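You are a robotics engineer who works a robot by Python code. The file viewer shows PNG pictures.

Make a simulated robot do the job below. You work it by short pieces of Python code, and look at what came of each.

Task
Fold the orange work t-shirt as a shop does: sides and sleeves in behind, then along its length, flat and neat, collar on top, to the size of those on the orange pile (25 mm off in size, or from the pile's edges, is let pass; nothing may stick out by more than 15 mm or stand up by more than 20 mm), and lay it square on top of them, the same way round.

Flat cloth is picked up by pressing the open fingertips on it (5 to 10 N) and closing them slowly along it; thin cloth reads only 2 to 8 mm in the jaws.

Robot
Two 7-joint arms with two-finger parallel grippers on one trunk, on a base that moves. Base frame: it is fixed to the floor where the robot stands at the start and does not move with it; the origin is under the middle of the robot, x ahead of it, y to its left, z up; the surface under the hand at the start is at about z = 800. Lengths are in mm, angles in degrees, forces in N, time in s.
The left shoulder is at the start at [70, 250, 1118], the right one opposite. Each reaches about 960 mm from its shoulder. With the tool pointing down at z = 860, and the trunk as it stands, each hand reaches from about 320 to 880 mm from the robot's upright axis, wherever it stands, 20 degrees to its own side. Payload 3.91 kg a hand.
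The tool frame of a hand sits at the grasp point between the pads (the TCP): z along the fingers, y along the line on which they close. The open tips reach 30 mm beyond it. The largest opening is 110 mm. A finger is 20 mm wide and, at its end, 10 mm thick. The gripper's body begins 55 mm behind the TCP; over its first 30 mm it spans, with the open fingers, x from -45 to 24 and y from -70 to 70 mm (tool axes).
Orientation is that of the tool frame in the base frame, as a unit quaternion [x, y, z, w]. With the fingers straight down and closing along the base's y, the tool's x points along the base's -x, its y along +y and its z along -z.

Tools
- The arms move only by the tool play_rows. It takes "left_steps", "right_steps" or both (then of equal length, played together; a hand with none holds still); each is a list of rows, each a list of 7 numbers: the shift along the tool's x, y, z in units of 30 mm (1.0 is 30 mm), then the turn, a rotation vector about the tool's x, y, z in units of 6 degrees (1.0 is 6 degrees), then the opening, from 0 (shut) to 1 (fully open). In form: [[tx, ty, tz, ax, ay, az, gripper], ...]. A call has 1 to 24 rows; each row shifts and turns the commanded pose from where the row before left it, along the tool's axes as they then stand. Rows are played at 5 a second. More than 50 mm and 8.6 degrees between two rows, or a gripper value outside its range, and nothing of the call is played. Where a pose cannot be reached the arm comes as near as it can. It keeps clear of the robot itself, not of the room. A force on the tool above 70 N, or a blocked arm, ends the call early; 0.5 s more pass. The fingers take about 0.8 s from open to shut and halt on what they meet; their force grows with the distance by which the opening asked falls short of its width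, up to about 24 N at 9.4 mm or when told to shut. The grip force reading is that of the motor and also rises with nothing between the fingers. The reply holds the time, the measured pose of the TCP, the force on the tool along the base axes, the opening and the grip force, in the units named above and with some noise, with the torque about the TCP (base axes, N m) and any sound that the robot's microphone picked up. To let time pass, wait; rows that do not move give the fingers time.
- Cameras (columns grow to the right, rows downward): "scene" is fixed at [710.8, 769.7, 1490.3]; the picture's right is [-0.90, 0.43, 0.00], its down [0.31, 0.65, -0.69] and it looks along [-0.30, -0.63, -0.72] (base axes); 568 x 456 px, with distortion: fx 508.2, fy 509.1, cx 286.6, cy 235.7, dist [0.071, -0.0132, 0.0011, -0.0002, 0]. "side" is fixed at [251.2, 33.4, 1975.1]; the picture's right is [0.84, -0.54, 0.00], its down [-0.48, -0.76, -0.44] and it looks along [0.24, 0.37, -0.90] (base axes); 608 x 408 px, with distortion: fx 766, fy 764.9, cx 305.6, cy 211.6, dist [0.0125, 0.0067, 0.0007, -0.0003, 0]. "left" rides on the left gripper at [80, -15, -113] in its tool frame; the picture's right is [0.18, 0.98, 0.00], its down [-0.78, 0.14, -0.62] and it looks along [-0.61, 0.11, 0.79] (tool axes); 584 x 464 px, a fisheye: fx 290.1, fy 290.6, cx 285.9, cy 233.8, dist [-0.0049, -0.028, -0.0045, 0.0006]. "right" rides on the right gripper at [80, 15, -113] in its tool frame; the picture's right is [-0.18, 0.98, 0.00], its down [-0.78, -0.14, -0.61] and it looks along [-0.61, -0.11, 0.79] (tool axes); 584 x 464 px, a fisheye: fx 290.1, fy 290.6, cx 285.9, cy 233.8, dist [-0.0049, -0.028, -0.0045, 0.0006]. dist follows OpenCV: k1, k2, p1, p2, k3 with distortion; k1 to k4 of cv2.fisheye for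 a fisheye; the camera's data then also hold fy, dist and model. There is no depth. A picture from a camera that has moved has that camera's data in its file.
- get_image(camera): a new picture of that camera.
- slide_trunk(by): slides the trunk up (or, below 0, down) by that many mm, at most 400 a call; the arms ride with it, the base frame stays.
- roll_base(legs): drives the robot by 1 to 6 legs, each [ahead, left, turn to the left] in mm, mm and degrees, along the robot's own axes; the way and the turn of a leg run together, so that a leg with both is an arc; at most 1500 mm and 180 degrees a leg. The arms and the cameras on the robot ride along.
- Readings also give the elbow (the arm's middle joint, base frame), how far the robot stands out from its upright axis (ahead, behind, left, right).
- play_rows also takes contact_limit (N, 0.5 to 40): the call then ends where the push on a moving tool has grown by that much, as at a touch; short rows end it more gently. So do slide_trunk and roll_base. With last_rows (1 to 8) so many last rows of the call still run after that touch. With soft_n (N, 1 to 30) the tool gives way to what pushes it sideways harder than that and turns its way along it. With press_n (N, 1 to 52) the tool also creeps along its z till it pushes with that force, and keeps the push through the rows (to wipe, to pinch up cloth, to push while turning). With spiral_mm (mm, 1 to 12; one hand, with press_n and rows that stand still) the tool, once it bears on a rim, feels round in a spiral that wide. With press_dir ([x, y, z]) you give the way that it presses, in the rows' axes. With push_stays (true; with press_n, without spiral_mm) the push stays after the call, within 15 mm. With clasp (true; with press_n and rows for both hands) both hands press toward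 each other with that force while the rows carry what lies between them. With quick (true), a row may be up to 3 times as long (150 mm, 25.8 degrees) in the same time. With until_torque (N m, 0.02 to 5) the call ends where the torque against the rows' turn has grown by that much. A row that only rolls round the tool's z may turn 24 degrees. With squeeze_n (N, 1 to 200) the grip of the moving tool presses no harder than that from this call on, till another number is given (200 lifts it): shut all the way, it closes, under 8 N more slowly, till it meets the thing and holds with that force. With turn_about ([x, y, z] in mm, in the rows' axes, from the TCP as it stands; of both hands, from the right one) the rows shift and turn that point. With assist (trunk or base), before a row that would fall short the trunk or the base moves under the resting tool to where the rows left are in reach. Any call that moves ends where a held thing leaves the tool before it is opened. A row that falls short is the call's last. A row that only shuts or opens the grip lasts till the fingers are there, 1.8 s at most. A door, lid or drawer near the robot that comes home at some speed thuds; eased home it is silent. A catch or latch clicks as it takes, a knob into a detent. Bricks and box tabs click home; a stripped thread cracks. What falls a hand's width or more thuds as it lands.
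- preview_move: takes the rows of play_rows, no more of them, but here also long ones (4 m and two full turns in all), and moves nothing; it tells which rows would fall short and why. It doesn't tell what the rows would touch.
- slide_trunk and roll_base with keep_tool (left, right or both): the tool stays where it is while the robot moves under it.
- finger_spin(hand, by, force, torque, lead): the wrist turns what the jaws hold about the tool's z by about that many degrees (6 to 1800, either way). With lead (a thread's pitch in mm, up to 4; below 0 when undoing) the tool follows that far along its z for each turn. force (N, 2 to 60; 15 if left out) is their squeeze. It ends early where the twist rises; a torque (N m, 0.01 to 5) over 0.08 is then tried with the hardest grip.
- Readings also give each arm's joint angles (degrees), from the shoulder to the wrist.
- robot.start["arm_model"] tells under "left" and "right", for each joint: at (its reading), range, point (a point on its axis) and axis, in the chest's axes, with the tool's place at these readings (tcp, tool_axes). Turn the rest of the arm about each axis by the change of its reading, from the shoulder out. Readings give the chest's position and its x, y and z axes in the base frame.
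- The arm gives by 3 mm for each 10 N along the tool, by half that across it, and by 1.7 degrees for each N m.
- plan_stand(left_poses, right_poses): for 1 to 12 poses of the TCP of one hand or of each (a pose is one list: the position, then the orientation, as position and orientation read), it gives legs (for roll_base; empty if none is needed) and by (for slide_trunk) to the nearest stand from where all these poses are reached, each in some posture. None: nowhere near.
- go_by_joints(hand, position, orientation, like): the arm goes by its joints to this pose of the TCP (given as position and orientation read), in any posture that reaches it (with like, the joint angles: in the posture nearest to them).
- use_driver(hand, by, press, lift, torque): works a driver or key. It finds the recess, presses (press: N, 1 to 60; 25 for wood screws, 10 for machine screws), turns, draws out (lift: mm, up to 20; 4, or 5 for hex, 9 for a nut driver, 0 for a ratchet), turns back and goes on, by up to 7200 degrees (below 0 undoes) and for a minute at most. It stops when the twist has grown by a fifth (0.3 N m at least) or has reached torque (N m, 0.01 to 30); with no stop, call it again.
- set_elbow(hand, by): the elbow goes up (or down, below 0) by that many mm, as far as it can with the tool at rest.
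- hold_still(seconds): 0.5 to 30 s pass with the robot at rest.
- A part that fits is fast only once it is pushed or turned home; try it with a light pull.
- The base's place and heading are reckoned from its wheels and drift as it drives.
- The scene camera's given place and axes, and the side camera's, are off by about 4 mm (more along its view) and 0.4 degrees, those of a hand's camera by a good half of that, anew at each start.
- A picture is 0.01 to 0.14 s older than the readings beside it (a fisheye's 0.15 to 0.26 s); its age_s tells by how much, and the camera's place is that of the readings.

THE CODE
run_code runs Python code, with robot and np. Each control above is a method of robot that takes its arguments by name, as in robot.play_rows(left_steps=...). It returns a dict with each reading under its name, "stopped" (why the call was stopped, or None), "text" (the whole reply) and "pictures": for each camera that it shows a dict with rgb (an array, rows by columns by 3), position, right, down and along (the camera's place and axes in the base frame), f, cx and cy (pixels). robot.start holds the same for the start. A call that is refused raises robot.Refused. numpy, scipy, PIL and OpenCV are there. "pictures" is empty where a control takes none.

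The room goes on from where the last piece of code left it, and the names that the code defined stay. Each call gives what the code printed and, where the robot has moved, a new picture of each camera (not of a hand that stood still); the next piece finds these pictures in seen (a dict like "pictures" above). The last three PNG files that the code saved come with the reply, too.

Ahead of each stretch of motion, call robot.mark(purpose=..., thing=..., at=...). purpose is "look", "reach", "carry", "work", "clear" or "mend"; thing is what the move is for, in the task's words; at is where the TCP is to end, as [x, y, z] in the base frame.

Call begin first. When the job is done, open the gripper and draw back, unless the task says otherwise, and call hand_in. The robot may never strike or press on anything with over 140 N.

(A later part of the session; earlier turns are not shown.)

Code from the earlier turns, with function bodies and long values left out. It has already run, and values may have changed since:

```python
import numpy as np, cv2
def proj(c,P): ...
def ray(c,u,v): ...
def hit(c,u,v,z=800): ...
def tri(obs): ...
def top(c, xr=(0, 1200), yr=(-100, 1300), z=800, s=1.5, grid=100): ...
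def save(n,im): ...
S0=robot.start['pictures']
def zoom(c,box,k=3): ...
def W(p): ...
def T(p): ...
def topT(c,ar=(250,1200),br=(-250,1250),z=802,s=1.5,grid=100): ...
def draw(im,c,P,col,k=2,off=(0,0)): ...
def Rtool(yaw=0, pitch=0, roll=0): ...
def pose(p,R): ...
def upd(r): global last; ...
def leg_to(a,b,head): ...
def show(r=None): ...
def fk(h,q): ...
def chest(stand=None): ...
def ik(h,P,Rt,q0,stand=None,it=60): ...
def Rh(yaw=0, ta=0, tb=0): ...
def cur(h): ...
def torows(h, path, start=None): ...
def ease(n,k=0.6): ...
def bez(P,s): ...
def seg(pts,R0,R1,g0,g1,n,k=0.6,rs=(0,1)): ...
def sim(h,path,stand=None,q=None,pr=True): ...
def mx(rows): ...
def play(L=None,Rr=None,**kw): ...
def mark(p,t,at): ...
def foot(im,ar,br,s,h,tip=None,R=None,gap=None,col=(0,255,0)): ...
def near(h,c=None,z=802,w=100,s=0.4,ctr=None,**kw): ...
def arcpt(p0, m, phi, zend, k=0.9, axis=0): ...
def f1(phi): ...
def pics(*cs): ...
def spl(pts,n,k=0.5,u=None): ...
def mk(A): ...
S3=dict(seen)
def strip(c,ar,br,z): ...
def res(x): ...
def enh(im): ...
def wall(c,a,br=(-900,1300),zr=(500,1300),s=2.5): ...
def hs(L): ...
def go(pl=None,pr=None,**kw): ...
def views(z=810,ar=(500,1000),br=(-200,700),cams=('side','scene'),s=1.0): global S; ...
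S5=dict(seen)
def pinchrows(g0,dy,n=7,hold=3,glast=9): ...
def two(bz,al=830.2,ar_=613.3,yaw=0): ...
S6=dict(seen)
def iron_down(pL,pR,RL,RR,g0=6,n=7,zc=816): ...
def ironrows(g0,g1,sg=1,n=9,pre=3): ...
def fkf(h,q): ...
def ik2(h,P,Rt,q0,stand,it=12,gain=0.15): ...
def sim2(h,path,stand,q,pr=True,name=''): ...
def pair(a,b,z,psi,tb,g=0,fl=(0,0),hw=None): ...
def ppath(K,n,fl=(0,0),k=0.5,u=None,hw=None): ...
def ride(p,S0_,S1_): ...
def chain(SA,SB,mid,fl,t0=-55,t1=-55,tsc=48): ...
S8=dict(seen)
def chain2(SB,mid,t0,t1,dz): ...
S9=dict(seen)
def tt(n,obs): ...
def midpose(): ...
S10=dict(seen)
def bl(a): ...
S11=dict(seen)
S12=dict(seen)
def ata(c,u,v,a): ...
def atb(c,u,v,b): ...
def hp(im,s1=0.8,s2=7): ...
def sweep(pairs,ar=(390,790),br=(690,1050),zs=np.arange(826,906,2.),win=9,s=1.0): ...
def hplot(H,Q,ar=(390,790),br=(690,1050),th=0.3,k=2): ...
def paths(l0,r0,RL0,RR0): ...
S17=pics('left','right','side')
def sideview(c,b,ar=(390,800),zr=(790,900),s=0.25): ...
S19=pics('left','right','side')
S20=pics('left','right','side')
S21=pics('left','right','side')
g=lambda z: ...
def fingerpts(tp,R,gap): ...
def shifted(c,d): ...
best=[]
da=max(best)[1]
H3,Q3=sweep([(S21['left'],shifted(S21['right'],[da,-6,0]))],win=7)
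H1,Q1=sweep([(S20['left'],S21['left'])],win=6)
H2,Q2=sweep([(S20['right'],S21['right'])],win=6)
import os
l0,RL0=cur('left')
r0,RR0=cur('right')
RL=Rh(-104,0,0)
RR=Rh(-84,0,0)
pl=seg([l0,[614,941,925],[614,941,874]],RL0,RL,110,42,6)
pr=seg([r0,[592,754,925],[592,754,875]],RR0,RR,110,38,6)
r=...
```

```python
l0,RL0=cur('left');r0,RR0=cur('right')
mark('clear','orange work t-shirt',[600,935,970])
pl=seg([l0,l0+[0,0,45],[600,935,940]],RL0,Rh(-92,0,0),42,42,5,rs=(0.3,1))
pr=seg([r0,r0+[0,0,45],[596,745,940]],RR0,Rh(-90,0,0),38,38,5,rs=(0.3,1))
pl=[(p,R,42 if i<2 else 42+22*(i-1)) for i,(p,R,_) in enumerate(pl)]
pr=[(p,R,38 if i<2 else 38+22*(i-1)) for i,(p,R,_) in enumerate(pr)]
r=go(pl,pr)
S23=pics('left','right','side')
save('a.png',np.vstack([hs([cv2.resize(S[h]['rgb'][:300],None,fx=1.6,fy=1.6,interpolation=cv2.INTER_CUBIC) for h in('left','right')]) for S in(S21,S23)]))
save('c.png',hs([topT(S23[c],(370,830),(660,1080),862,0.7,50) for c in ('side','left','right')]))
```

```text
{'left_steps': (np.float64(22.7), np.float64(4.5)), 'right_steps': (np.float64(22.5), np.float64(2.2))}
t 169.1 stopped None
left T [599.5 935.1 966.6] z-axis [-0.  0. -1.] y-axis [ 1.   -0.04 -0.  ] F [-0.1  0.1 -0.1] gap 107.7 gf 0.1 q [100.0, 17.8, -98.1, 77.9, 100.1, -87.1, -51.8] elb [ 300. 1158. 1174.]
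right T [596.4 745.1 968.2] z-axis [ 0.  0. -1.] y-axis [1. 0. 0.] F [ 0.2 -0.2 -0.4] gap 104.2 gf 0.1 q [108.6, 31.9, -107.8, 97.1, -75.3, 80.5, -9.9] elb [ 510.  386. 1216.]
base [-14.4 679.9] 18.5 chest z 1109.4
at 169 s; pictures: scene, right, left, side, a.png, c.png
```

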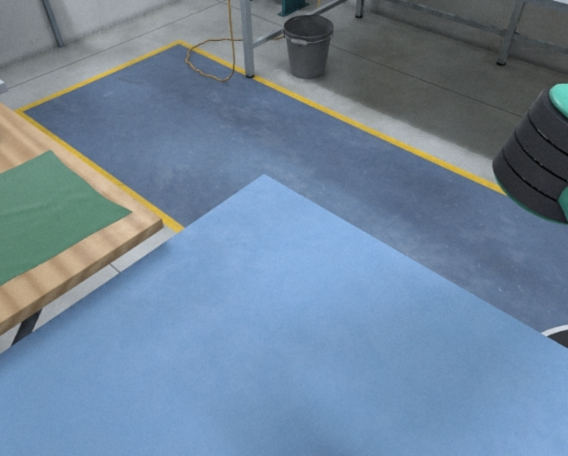

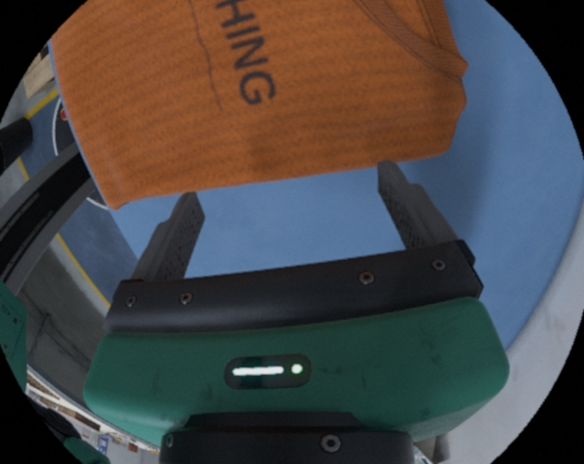

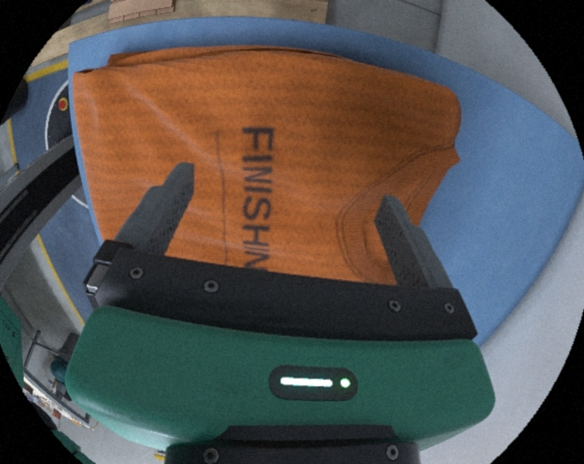

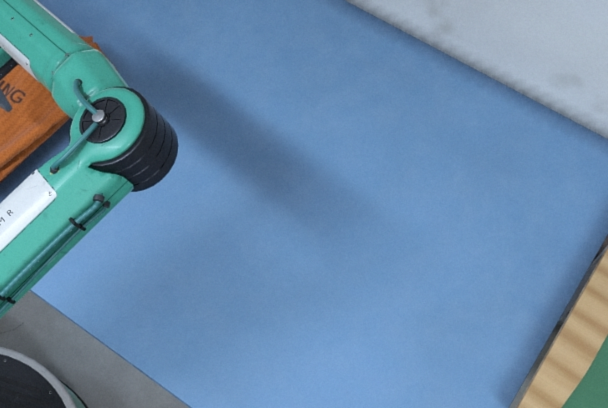

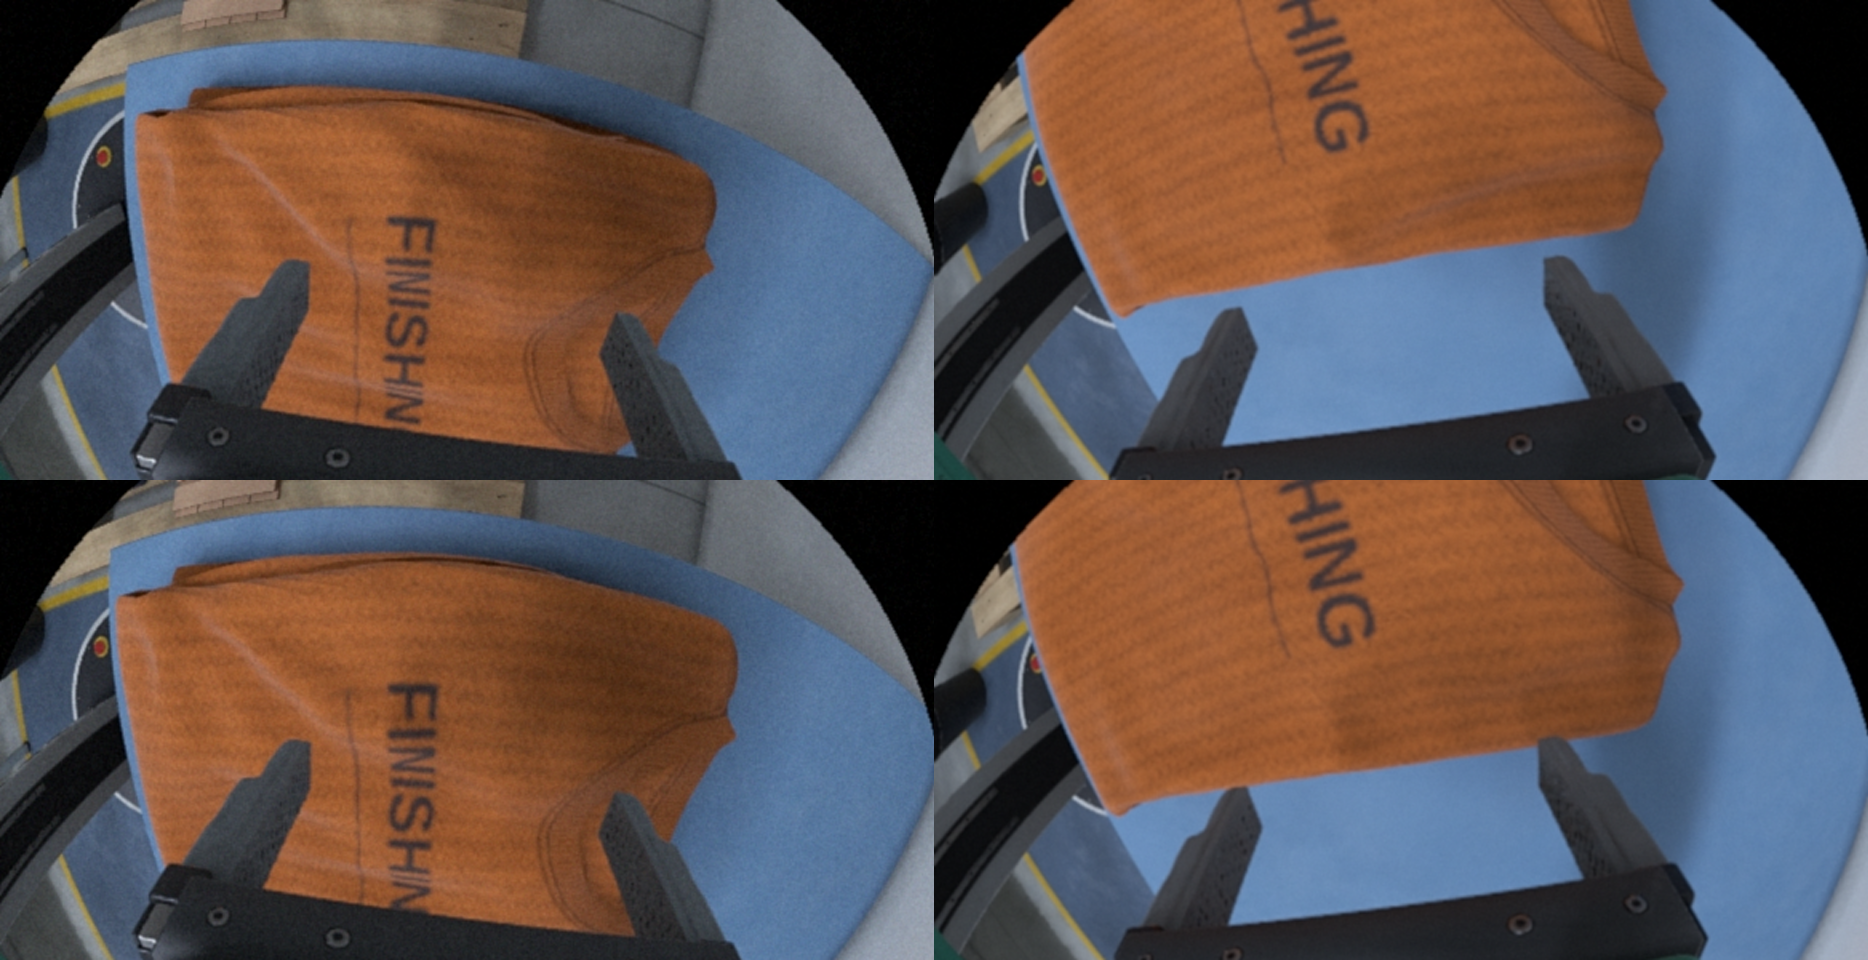

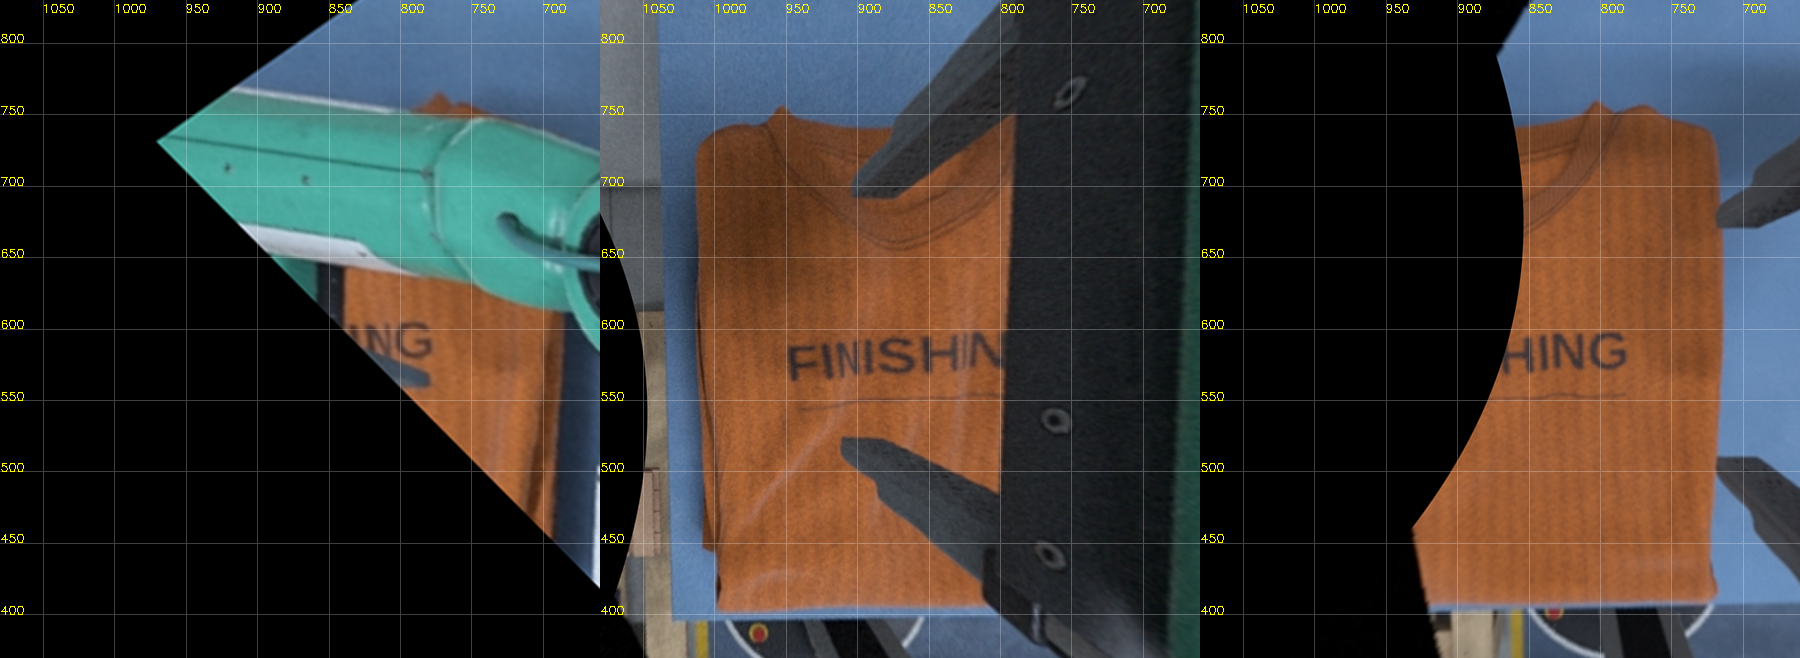

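```python
def gz(c,box,k):
    im=g(zoom(c,box,k)).copy()
    for u in range((box[0]//10+1)*10,box[2],10):
        x=int((u+.5-box[0])*k);cv2.line(im,(x,0),(x,6),(255,255,0),1);cv2.putText(im,str(u),(x-10,18),0,0.4,(255,255,0),1)
    for v in range((box[1]//10+1)*10,box[3],10):
        y=int((v+.5-box[1])*k);cv2.line(im,(0,y),(6,y),(255,255,0),1);cv2.putText(im,str(v),(8,y+4),0,0.4,(255,255,0),1)
    return im
save('a.png',np.vstack([hs([gz(S17['left'],(0,170,70,250),8),gz(S19['left'],(0,115,70,195),8),gz(S20['left'],(55,90,125,170),8)]),hs([gz(S17['left'],(320,190,390,270),8),gz(S19['left'],(320,135,390,215),8),gz(S20['left'],(335,110,405,190),8)])]))
save('b.png',np.vstack([hs([cv2.resize(S[h]['rgb'],None,fx=1.4,fy=1.4,interpolation=cv2.INTER_CUBIC) for h in('left','right')]) for S in(S10,S11,S12)]))
```

```text
at 169 s; pictures: a.png, b.png
```

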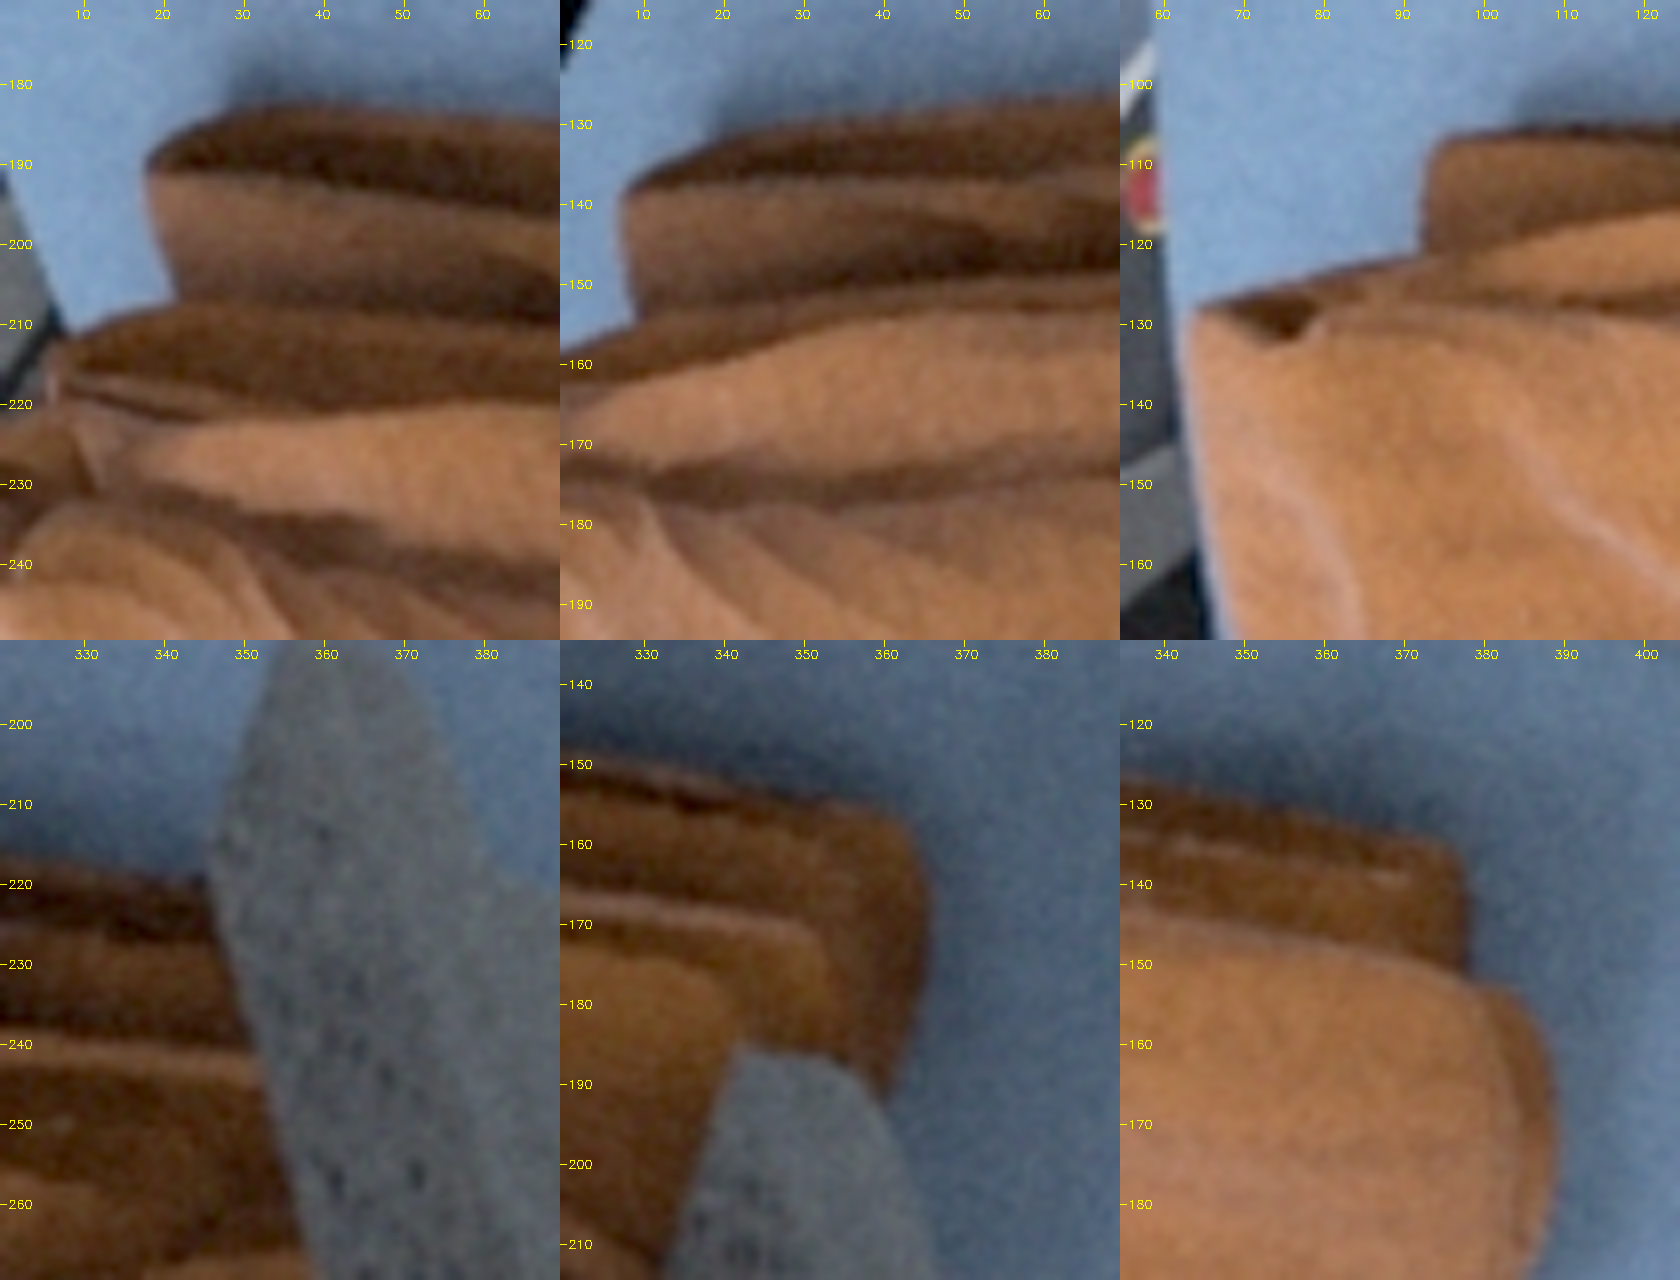

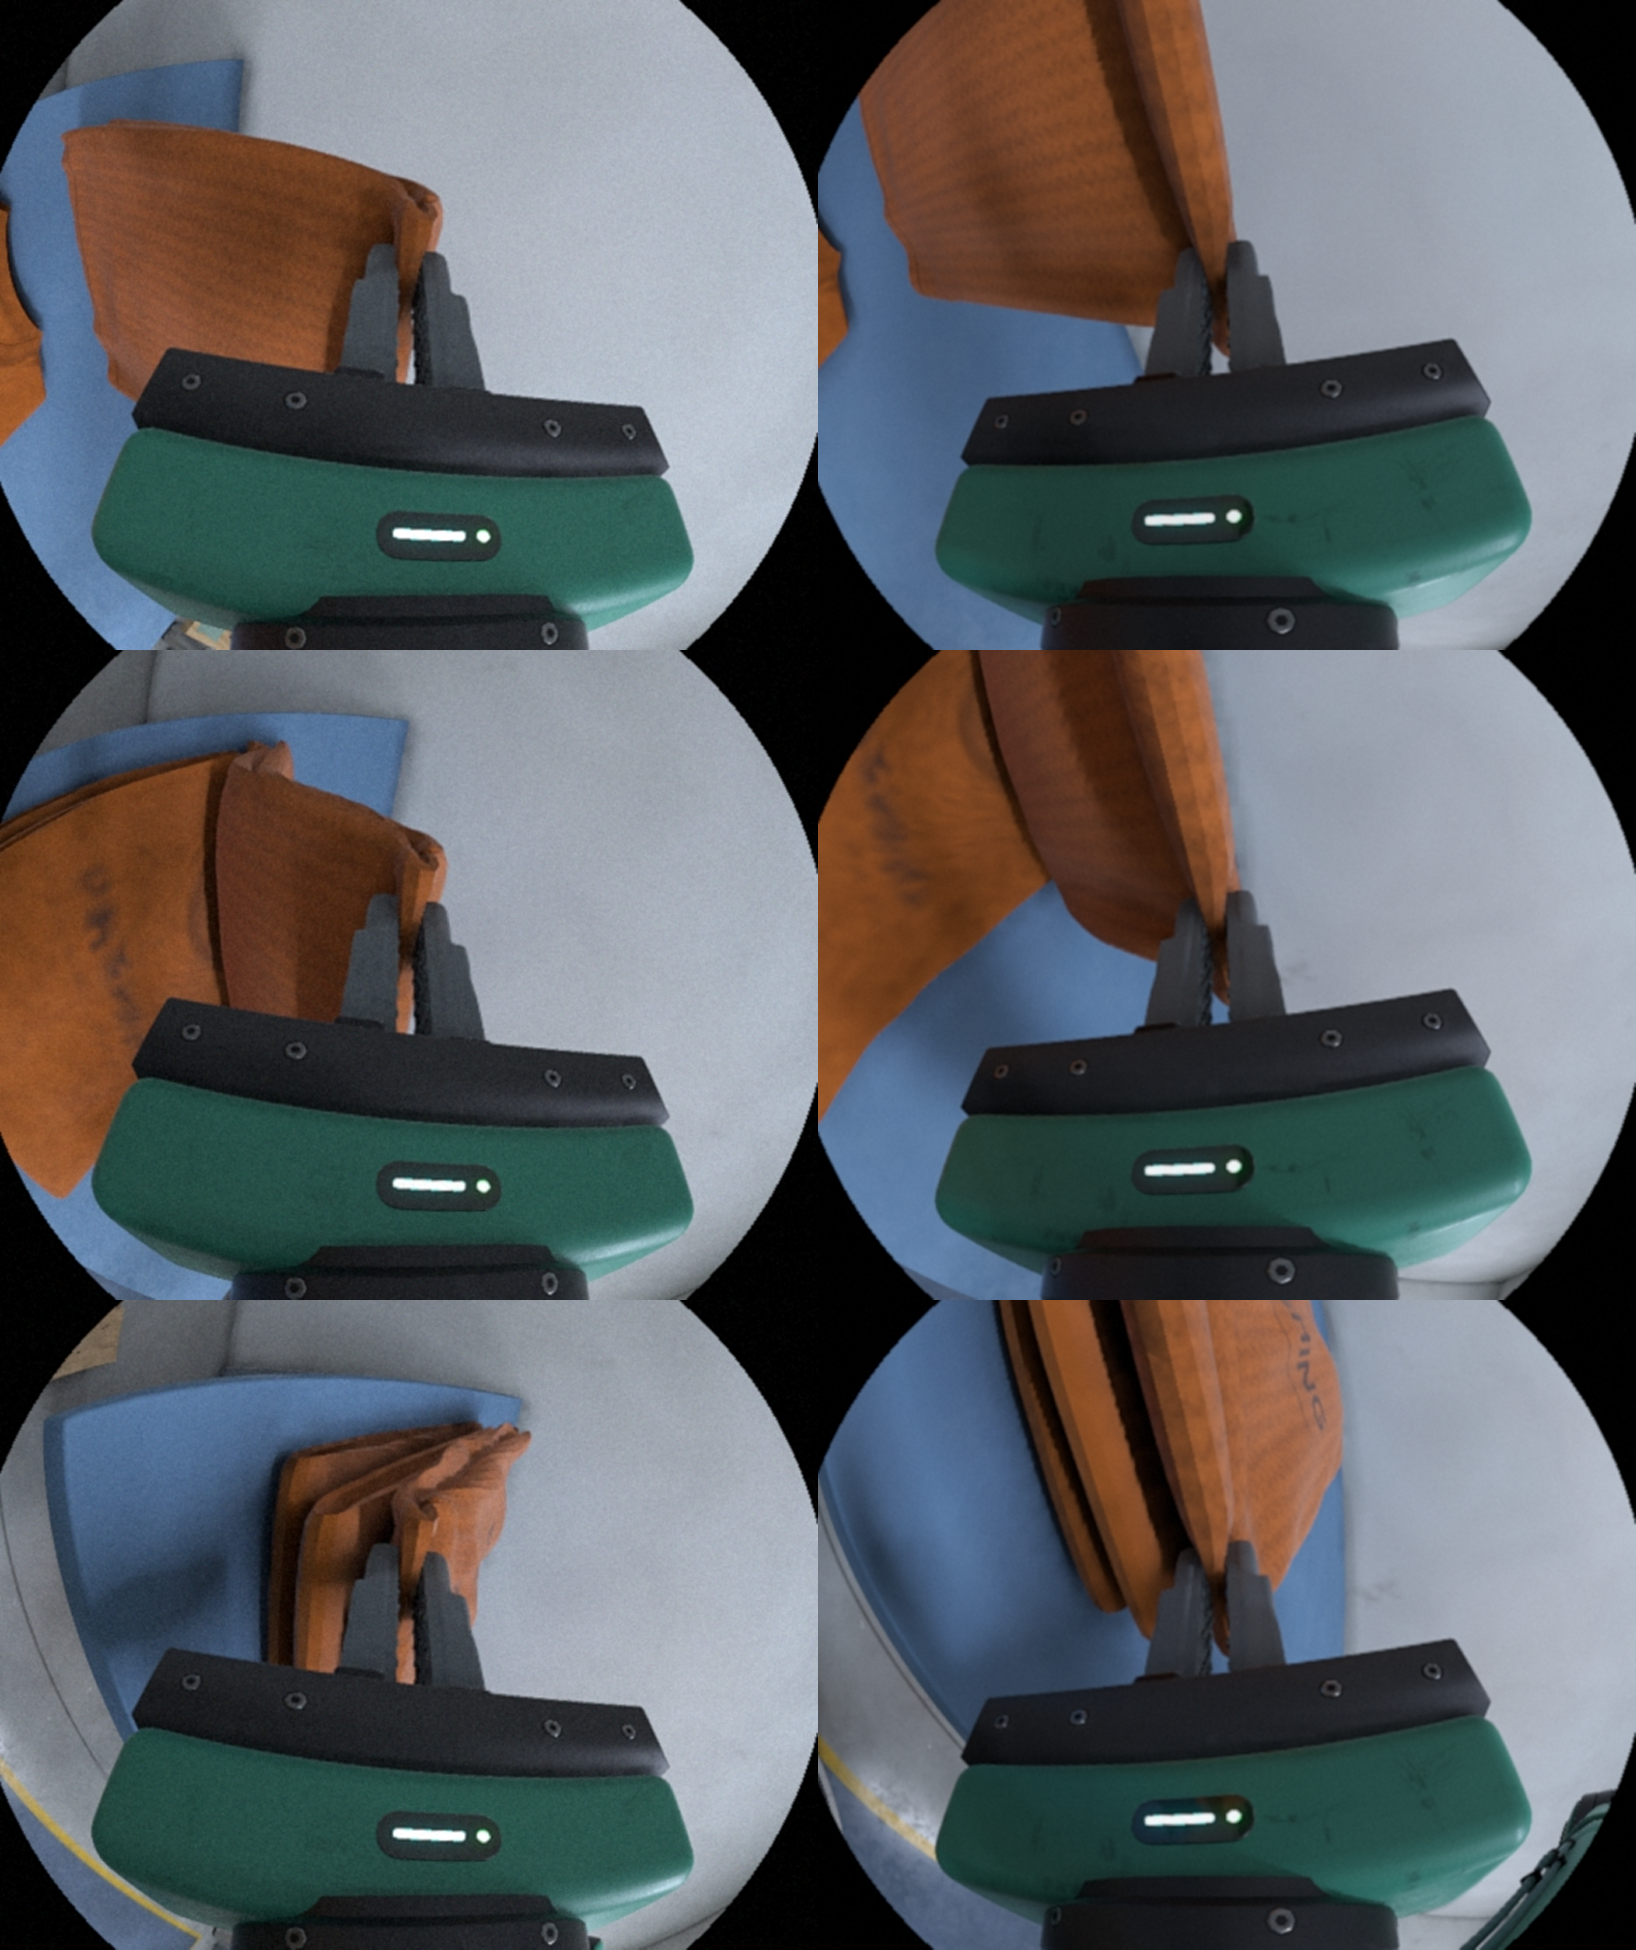

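```python
tt('lowNL',[(S17['left'],17.5,190),(S19['left'],7,138.5),(S20['left'],93,107.5)])
tt('upNL',[(S17['left'],5,214),(S12['left'],316/1.4,(1512-1300)/1.4)])
tt('lowNL2',[(S17['left'],17.5,190),(S12['left'],290/1.4,(1456-1300)/1.4)])
tt('upFL',[(S19['left'],351,170.5),(S20['left'],370,139.5)])
tt('lowFL',[(S19['left'],362,157),(S20['left'],376,135)])
save('a.png',hs([topT(c,(370,830),(660,1080),836,0.7,50) for c in (S11['left'],S11['right'],S9['left'])]))
save('b.png',hs([gz(S12['left'],(180,80,330,200),6),gz(S12['right'],(170,150,320,270),6)]))
```

```text
lowNL [ 419. 1007.  818.] [1.4 1.  0.9]
upNL [410. 995. 840.] [0.7 0.7]
lowNL2 [ 422. 1008.  819.] [1.3 1.3]
upFL [ 727. 1008.  824.] [0.3 0.3]
lowFL [ 738. 1010.  807.] [0.3 0.3]
at 169 s; pictures: a.png, b.png
```

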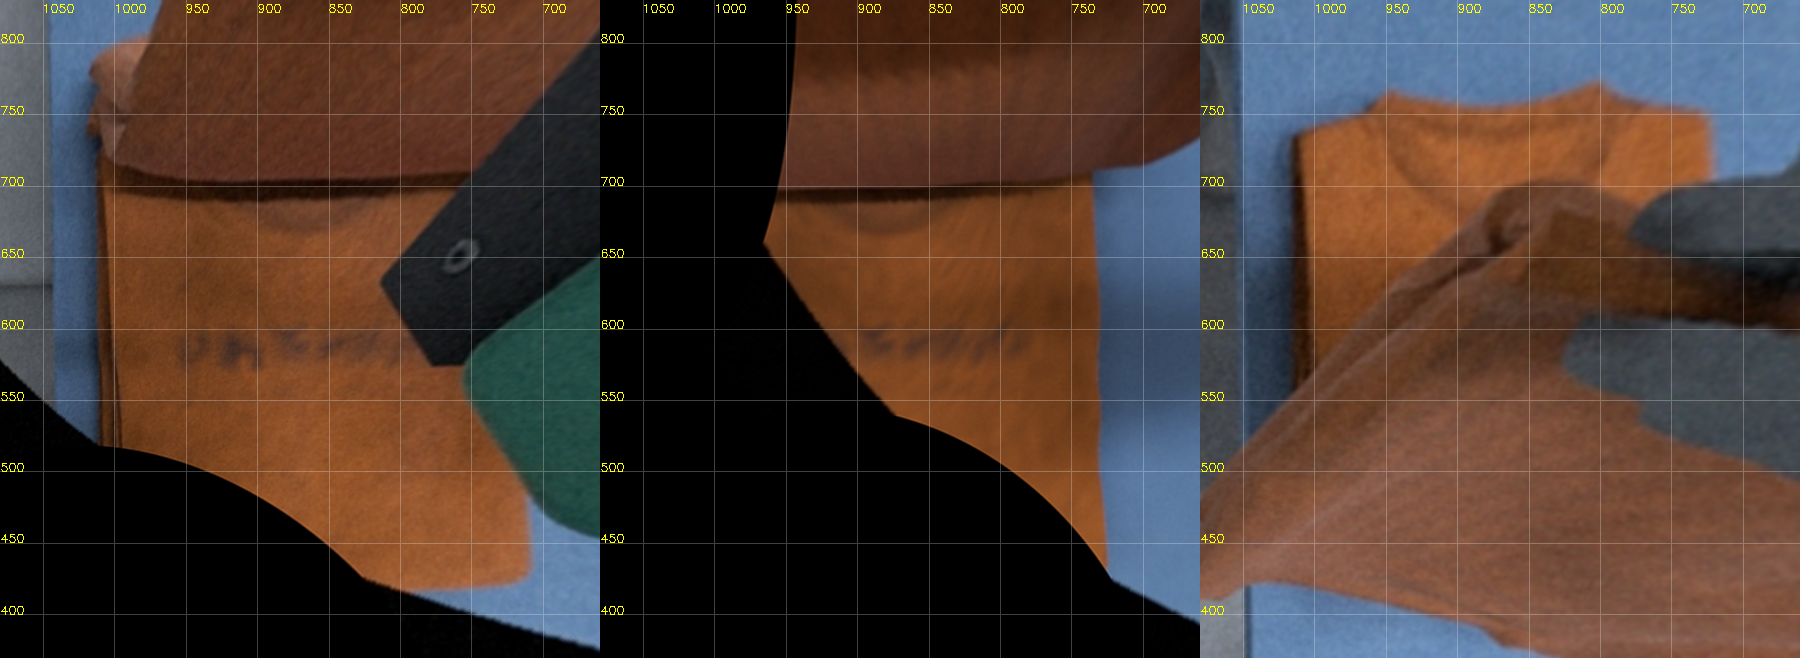

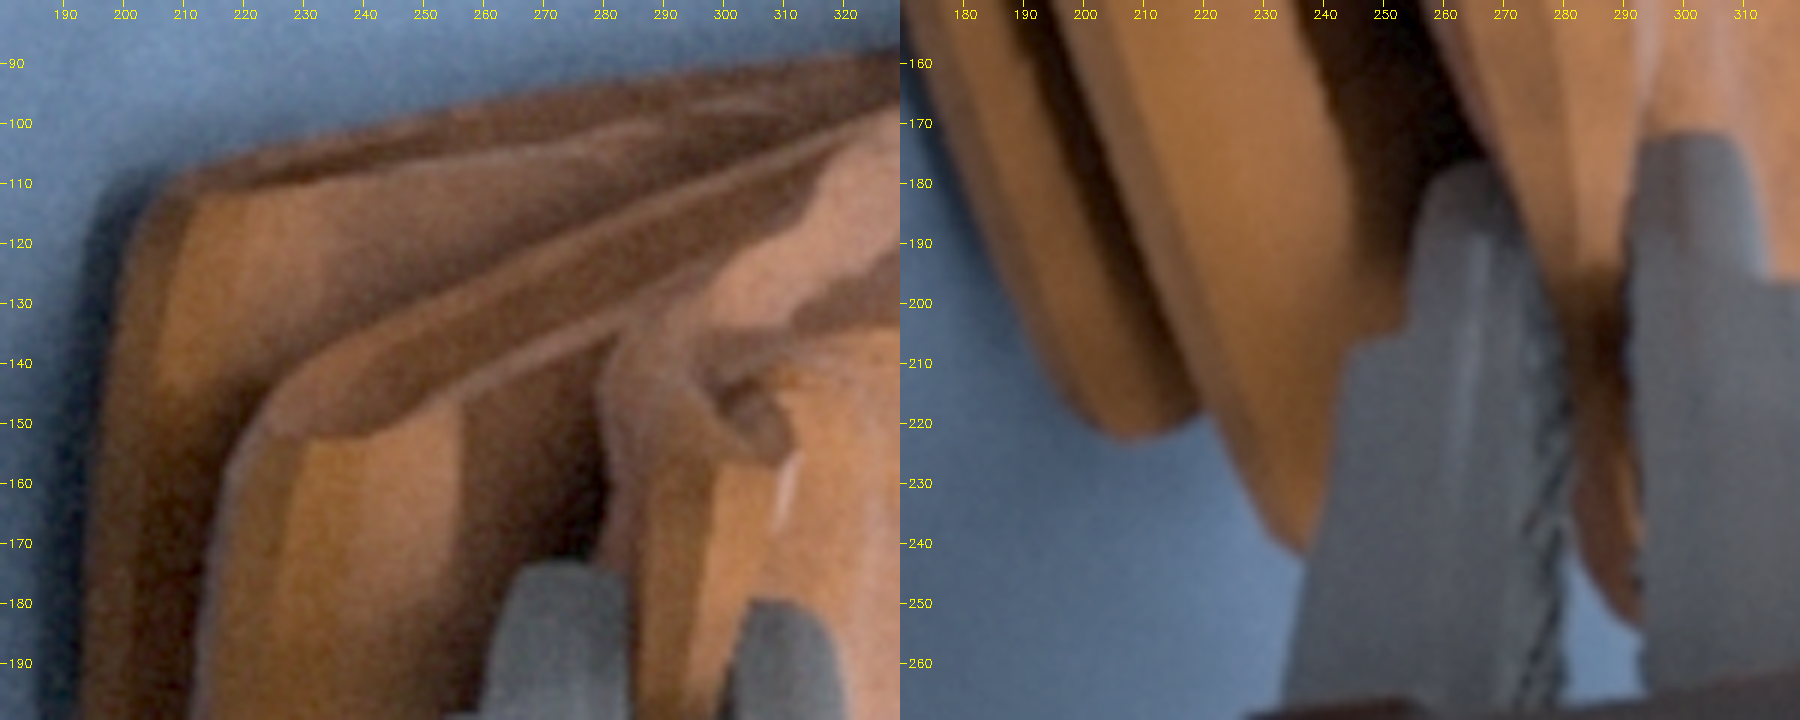

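```python
save('a.png',np.vstack([hs([topT(S['side'],(340,1150),(-100,650),808,1.3,50) for S in (S0,S3,S5)]),hs([topT(S[c],(340,1150),(-100,650),808,1.3,50) for S,c in ((S6,'side'),(S6,'scene'),(S8,'side'))])]))
```

```text
at 169 s; pictures: a.png
```

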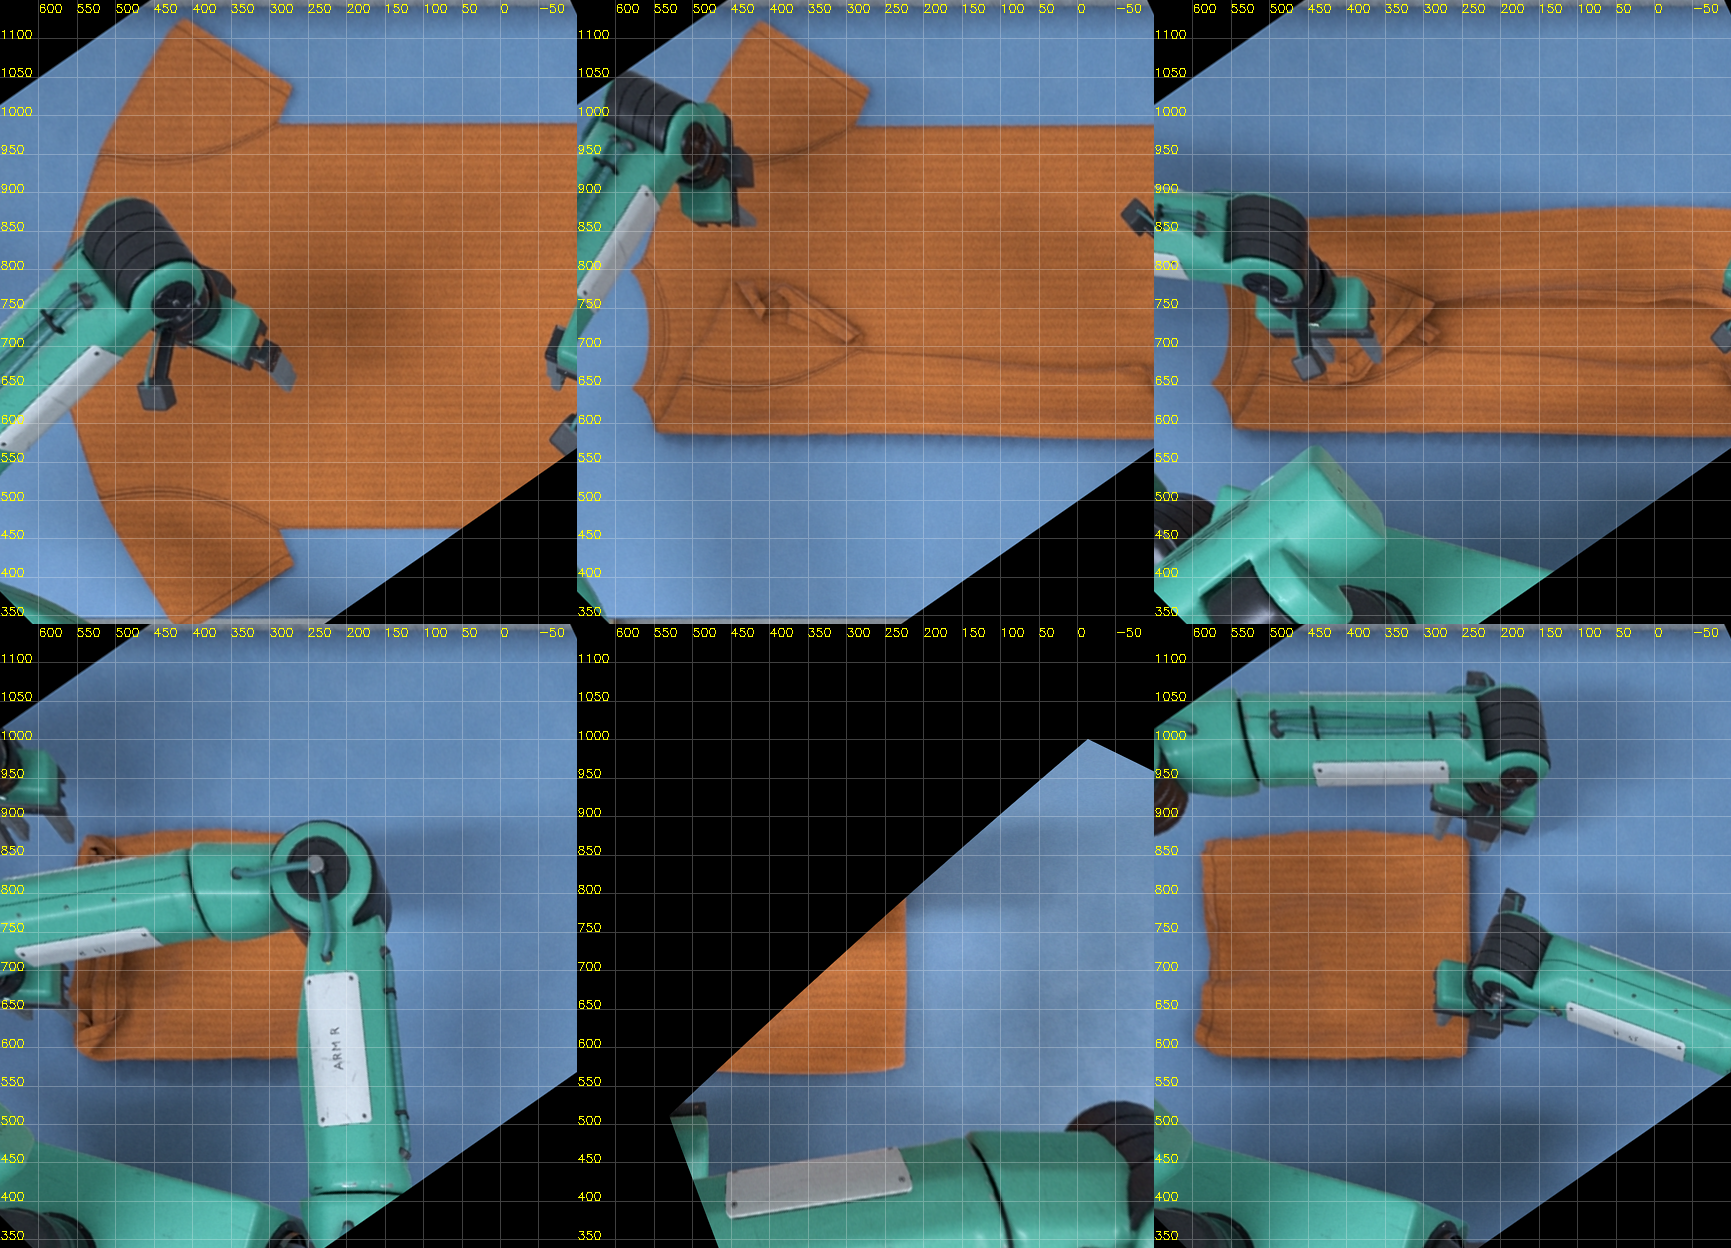

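```python
l0,RL0=cur('left');r0,RR0=cur('right')
RL=Rh(-90,0,0);RR=Rh(-90,0,0)
pl=seg([l0,[622,975,925],[625,975,862]],RL0,RL,108,100,6)
pr=seg([r0,[640,758,930],[645,760,862]],RR0,RR,104,106,6)
mark('work','orange work t-shirt',[645,775,885])
r=go(pl,pr)
if r is not None:
    # tool x is +b in this pose
    print(T(cur('left')[1][:,0]).round(2),T(cur('right')[1][:,0]).round(2))
    n=8
    Ls=[[0,0,0,0,0,0,100/110]]*4+[[-5/n/30,0,0,0,0,0,100/110]]*n
    Rs=[[0,0,0,0,0,0,106/110]]*4+[[15/n/30,0,0,0,0,0,106/110]]*n
    assert T(cur('left')[1][:,0])[1]>0.95 and T(cur('right')[1][:,0])[1]>0.95
    r=upd(robot.play_rows(left_steps=Ls,right_steps=Rs,press_n=6));show(r)
    print(cur('left')[0],cur('right')[0])
    S24=pics('left','right','side')
    save('a.png',hs([cv2.resize(S24['left']['rgb'],None,fx=1.6,fy=1.6,interpolation=cv2.INTER_CUBIC),cv2.resize(S24['right']['rgb'],None,fx=1.6,fy=1.6,interpolation=cv2.INTER_CUBIC)]))
    save('c.png',hs([topT(S24[c],(370,830),(660,1080),862,0.7,50) for c in ('side','left','right')]))
```

```text
{'left_steps': (np.float64(20.3), np.float64(0.5)), 'right_steps': (np.float64(21.4), np.float64(0.0))}
t 171.3 stopped None
left T [625.5 975.4 892.1] z-axis [-0. -0. -1.] y-axis [ 1.    0.01 -0.  ] F [-0.4 -0.2 -0.1] gap 99.7 gf 0.0 q [93.6, 17.9, -101.3, 70.9, 96.5, -81.3, -56.0] elb [ 304. 1161. 1138.]
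right T [644.9 759.9 892.4] z-axis [-0. -0. -1.] y-axis [ 1.  0. -0.] F [-0.  -0.3  0.3] gap 107.0 gf 0.1 q [100.7, 27.6, -110.9, 86.6, -79.6, 74.9, -15.6] elb [ 525.  419. 1178.]
base [-14.3 679.8] 18.5 chest z 1117.3
[-0.01  1.   -0.  ] [-0.  1. -0.]
t 174.7 stopped None
left T [625.4 972.1 884.6] z-axis [ 0.  0. -1.] y-axis [1.   0.01 0.  ] F [-0.2  3.2  5.7] gap 99.7 gf 0.1 q [92.9, 17.5, -101.4, 70.8, 95.6, -80.8, -55.5] elb [ 306. 1158. 1133.]
right T [644.7 774.1 884.8] z-axis [ 0.   -0.01 -1.  ] y-axis [ 1. -0.  0.] F [ 0.4 -4.1  6.1] gap 104.0 gf 0.8 q [99.6, 25.4, -110.7, 84.5, -79.8, 74.8, -15.1] elb [ 527.  434. 1172.]
base [-14.3 679.8] 18.5 chest z 1117.3
[625.49801424 972.1314251  854.60023994] [644.762734   773.92124707 854.80060018]
at 175 s; pictures: scene, right, left, side, a.png, c.png
```

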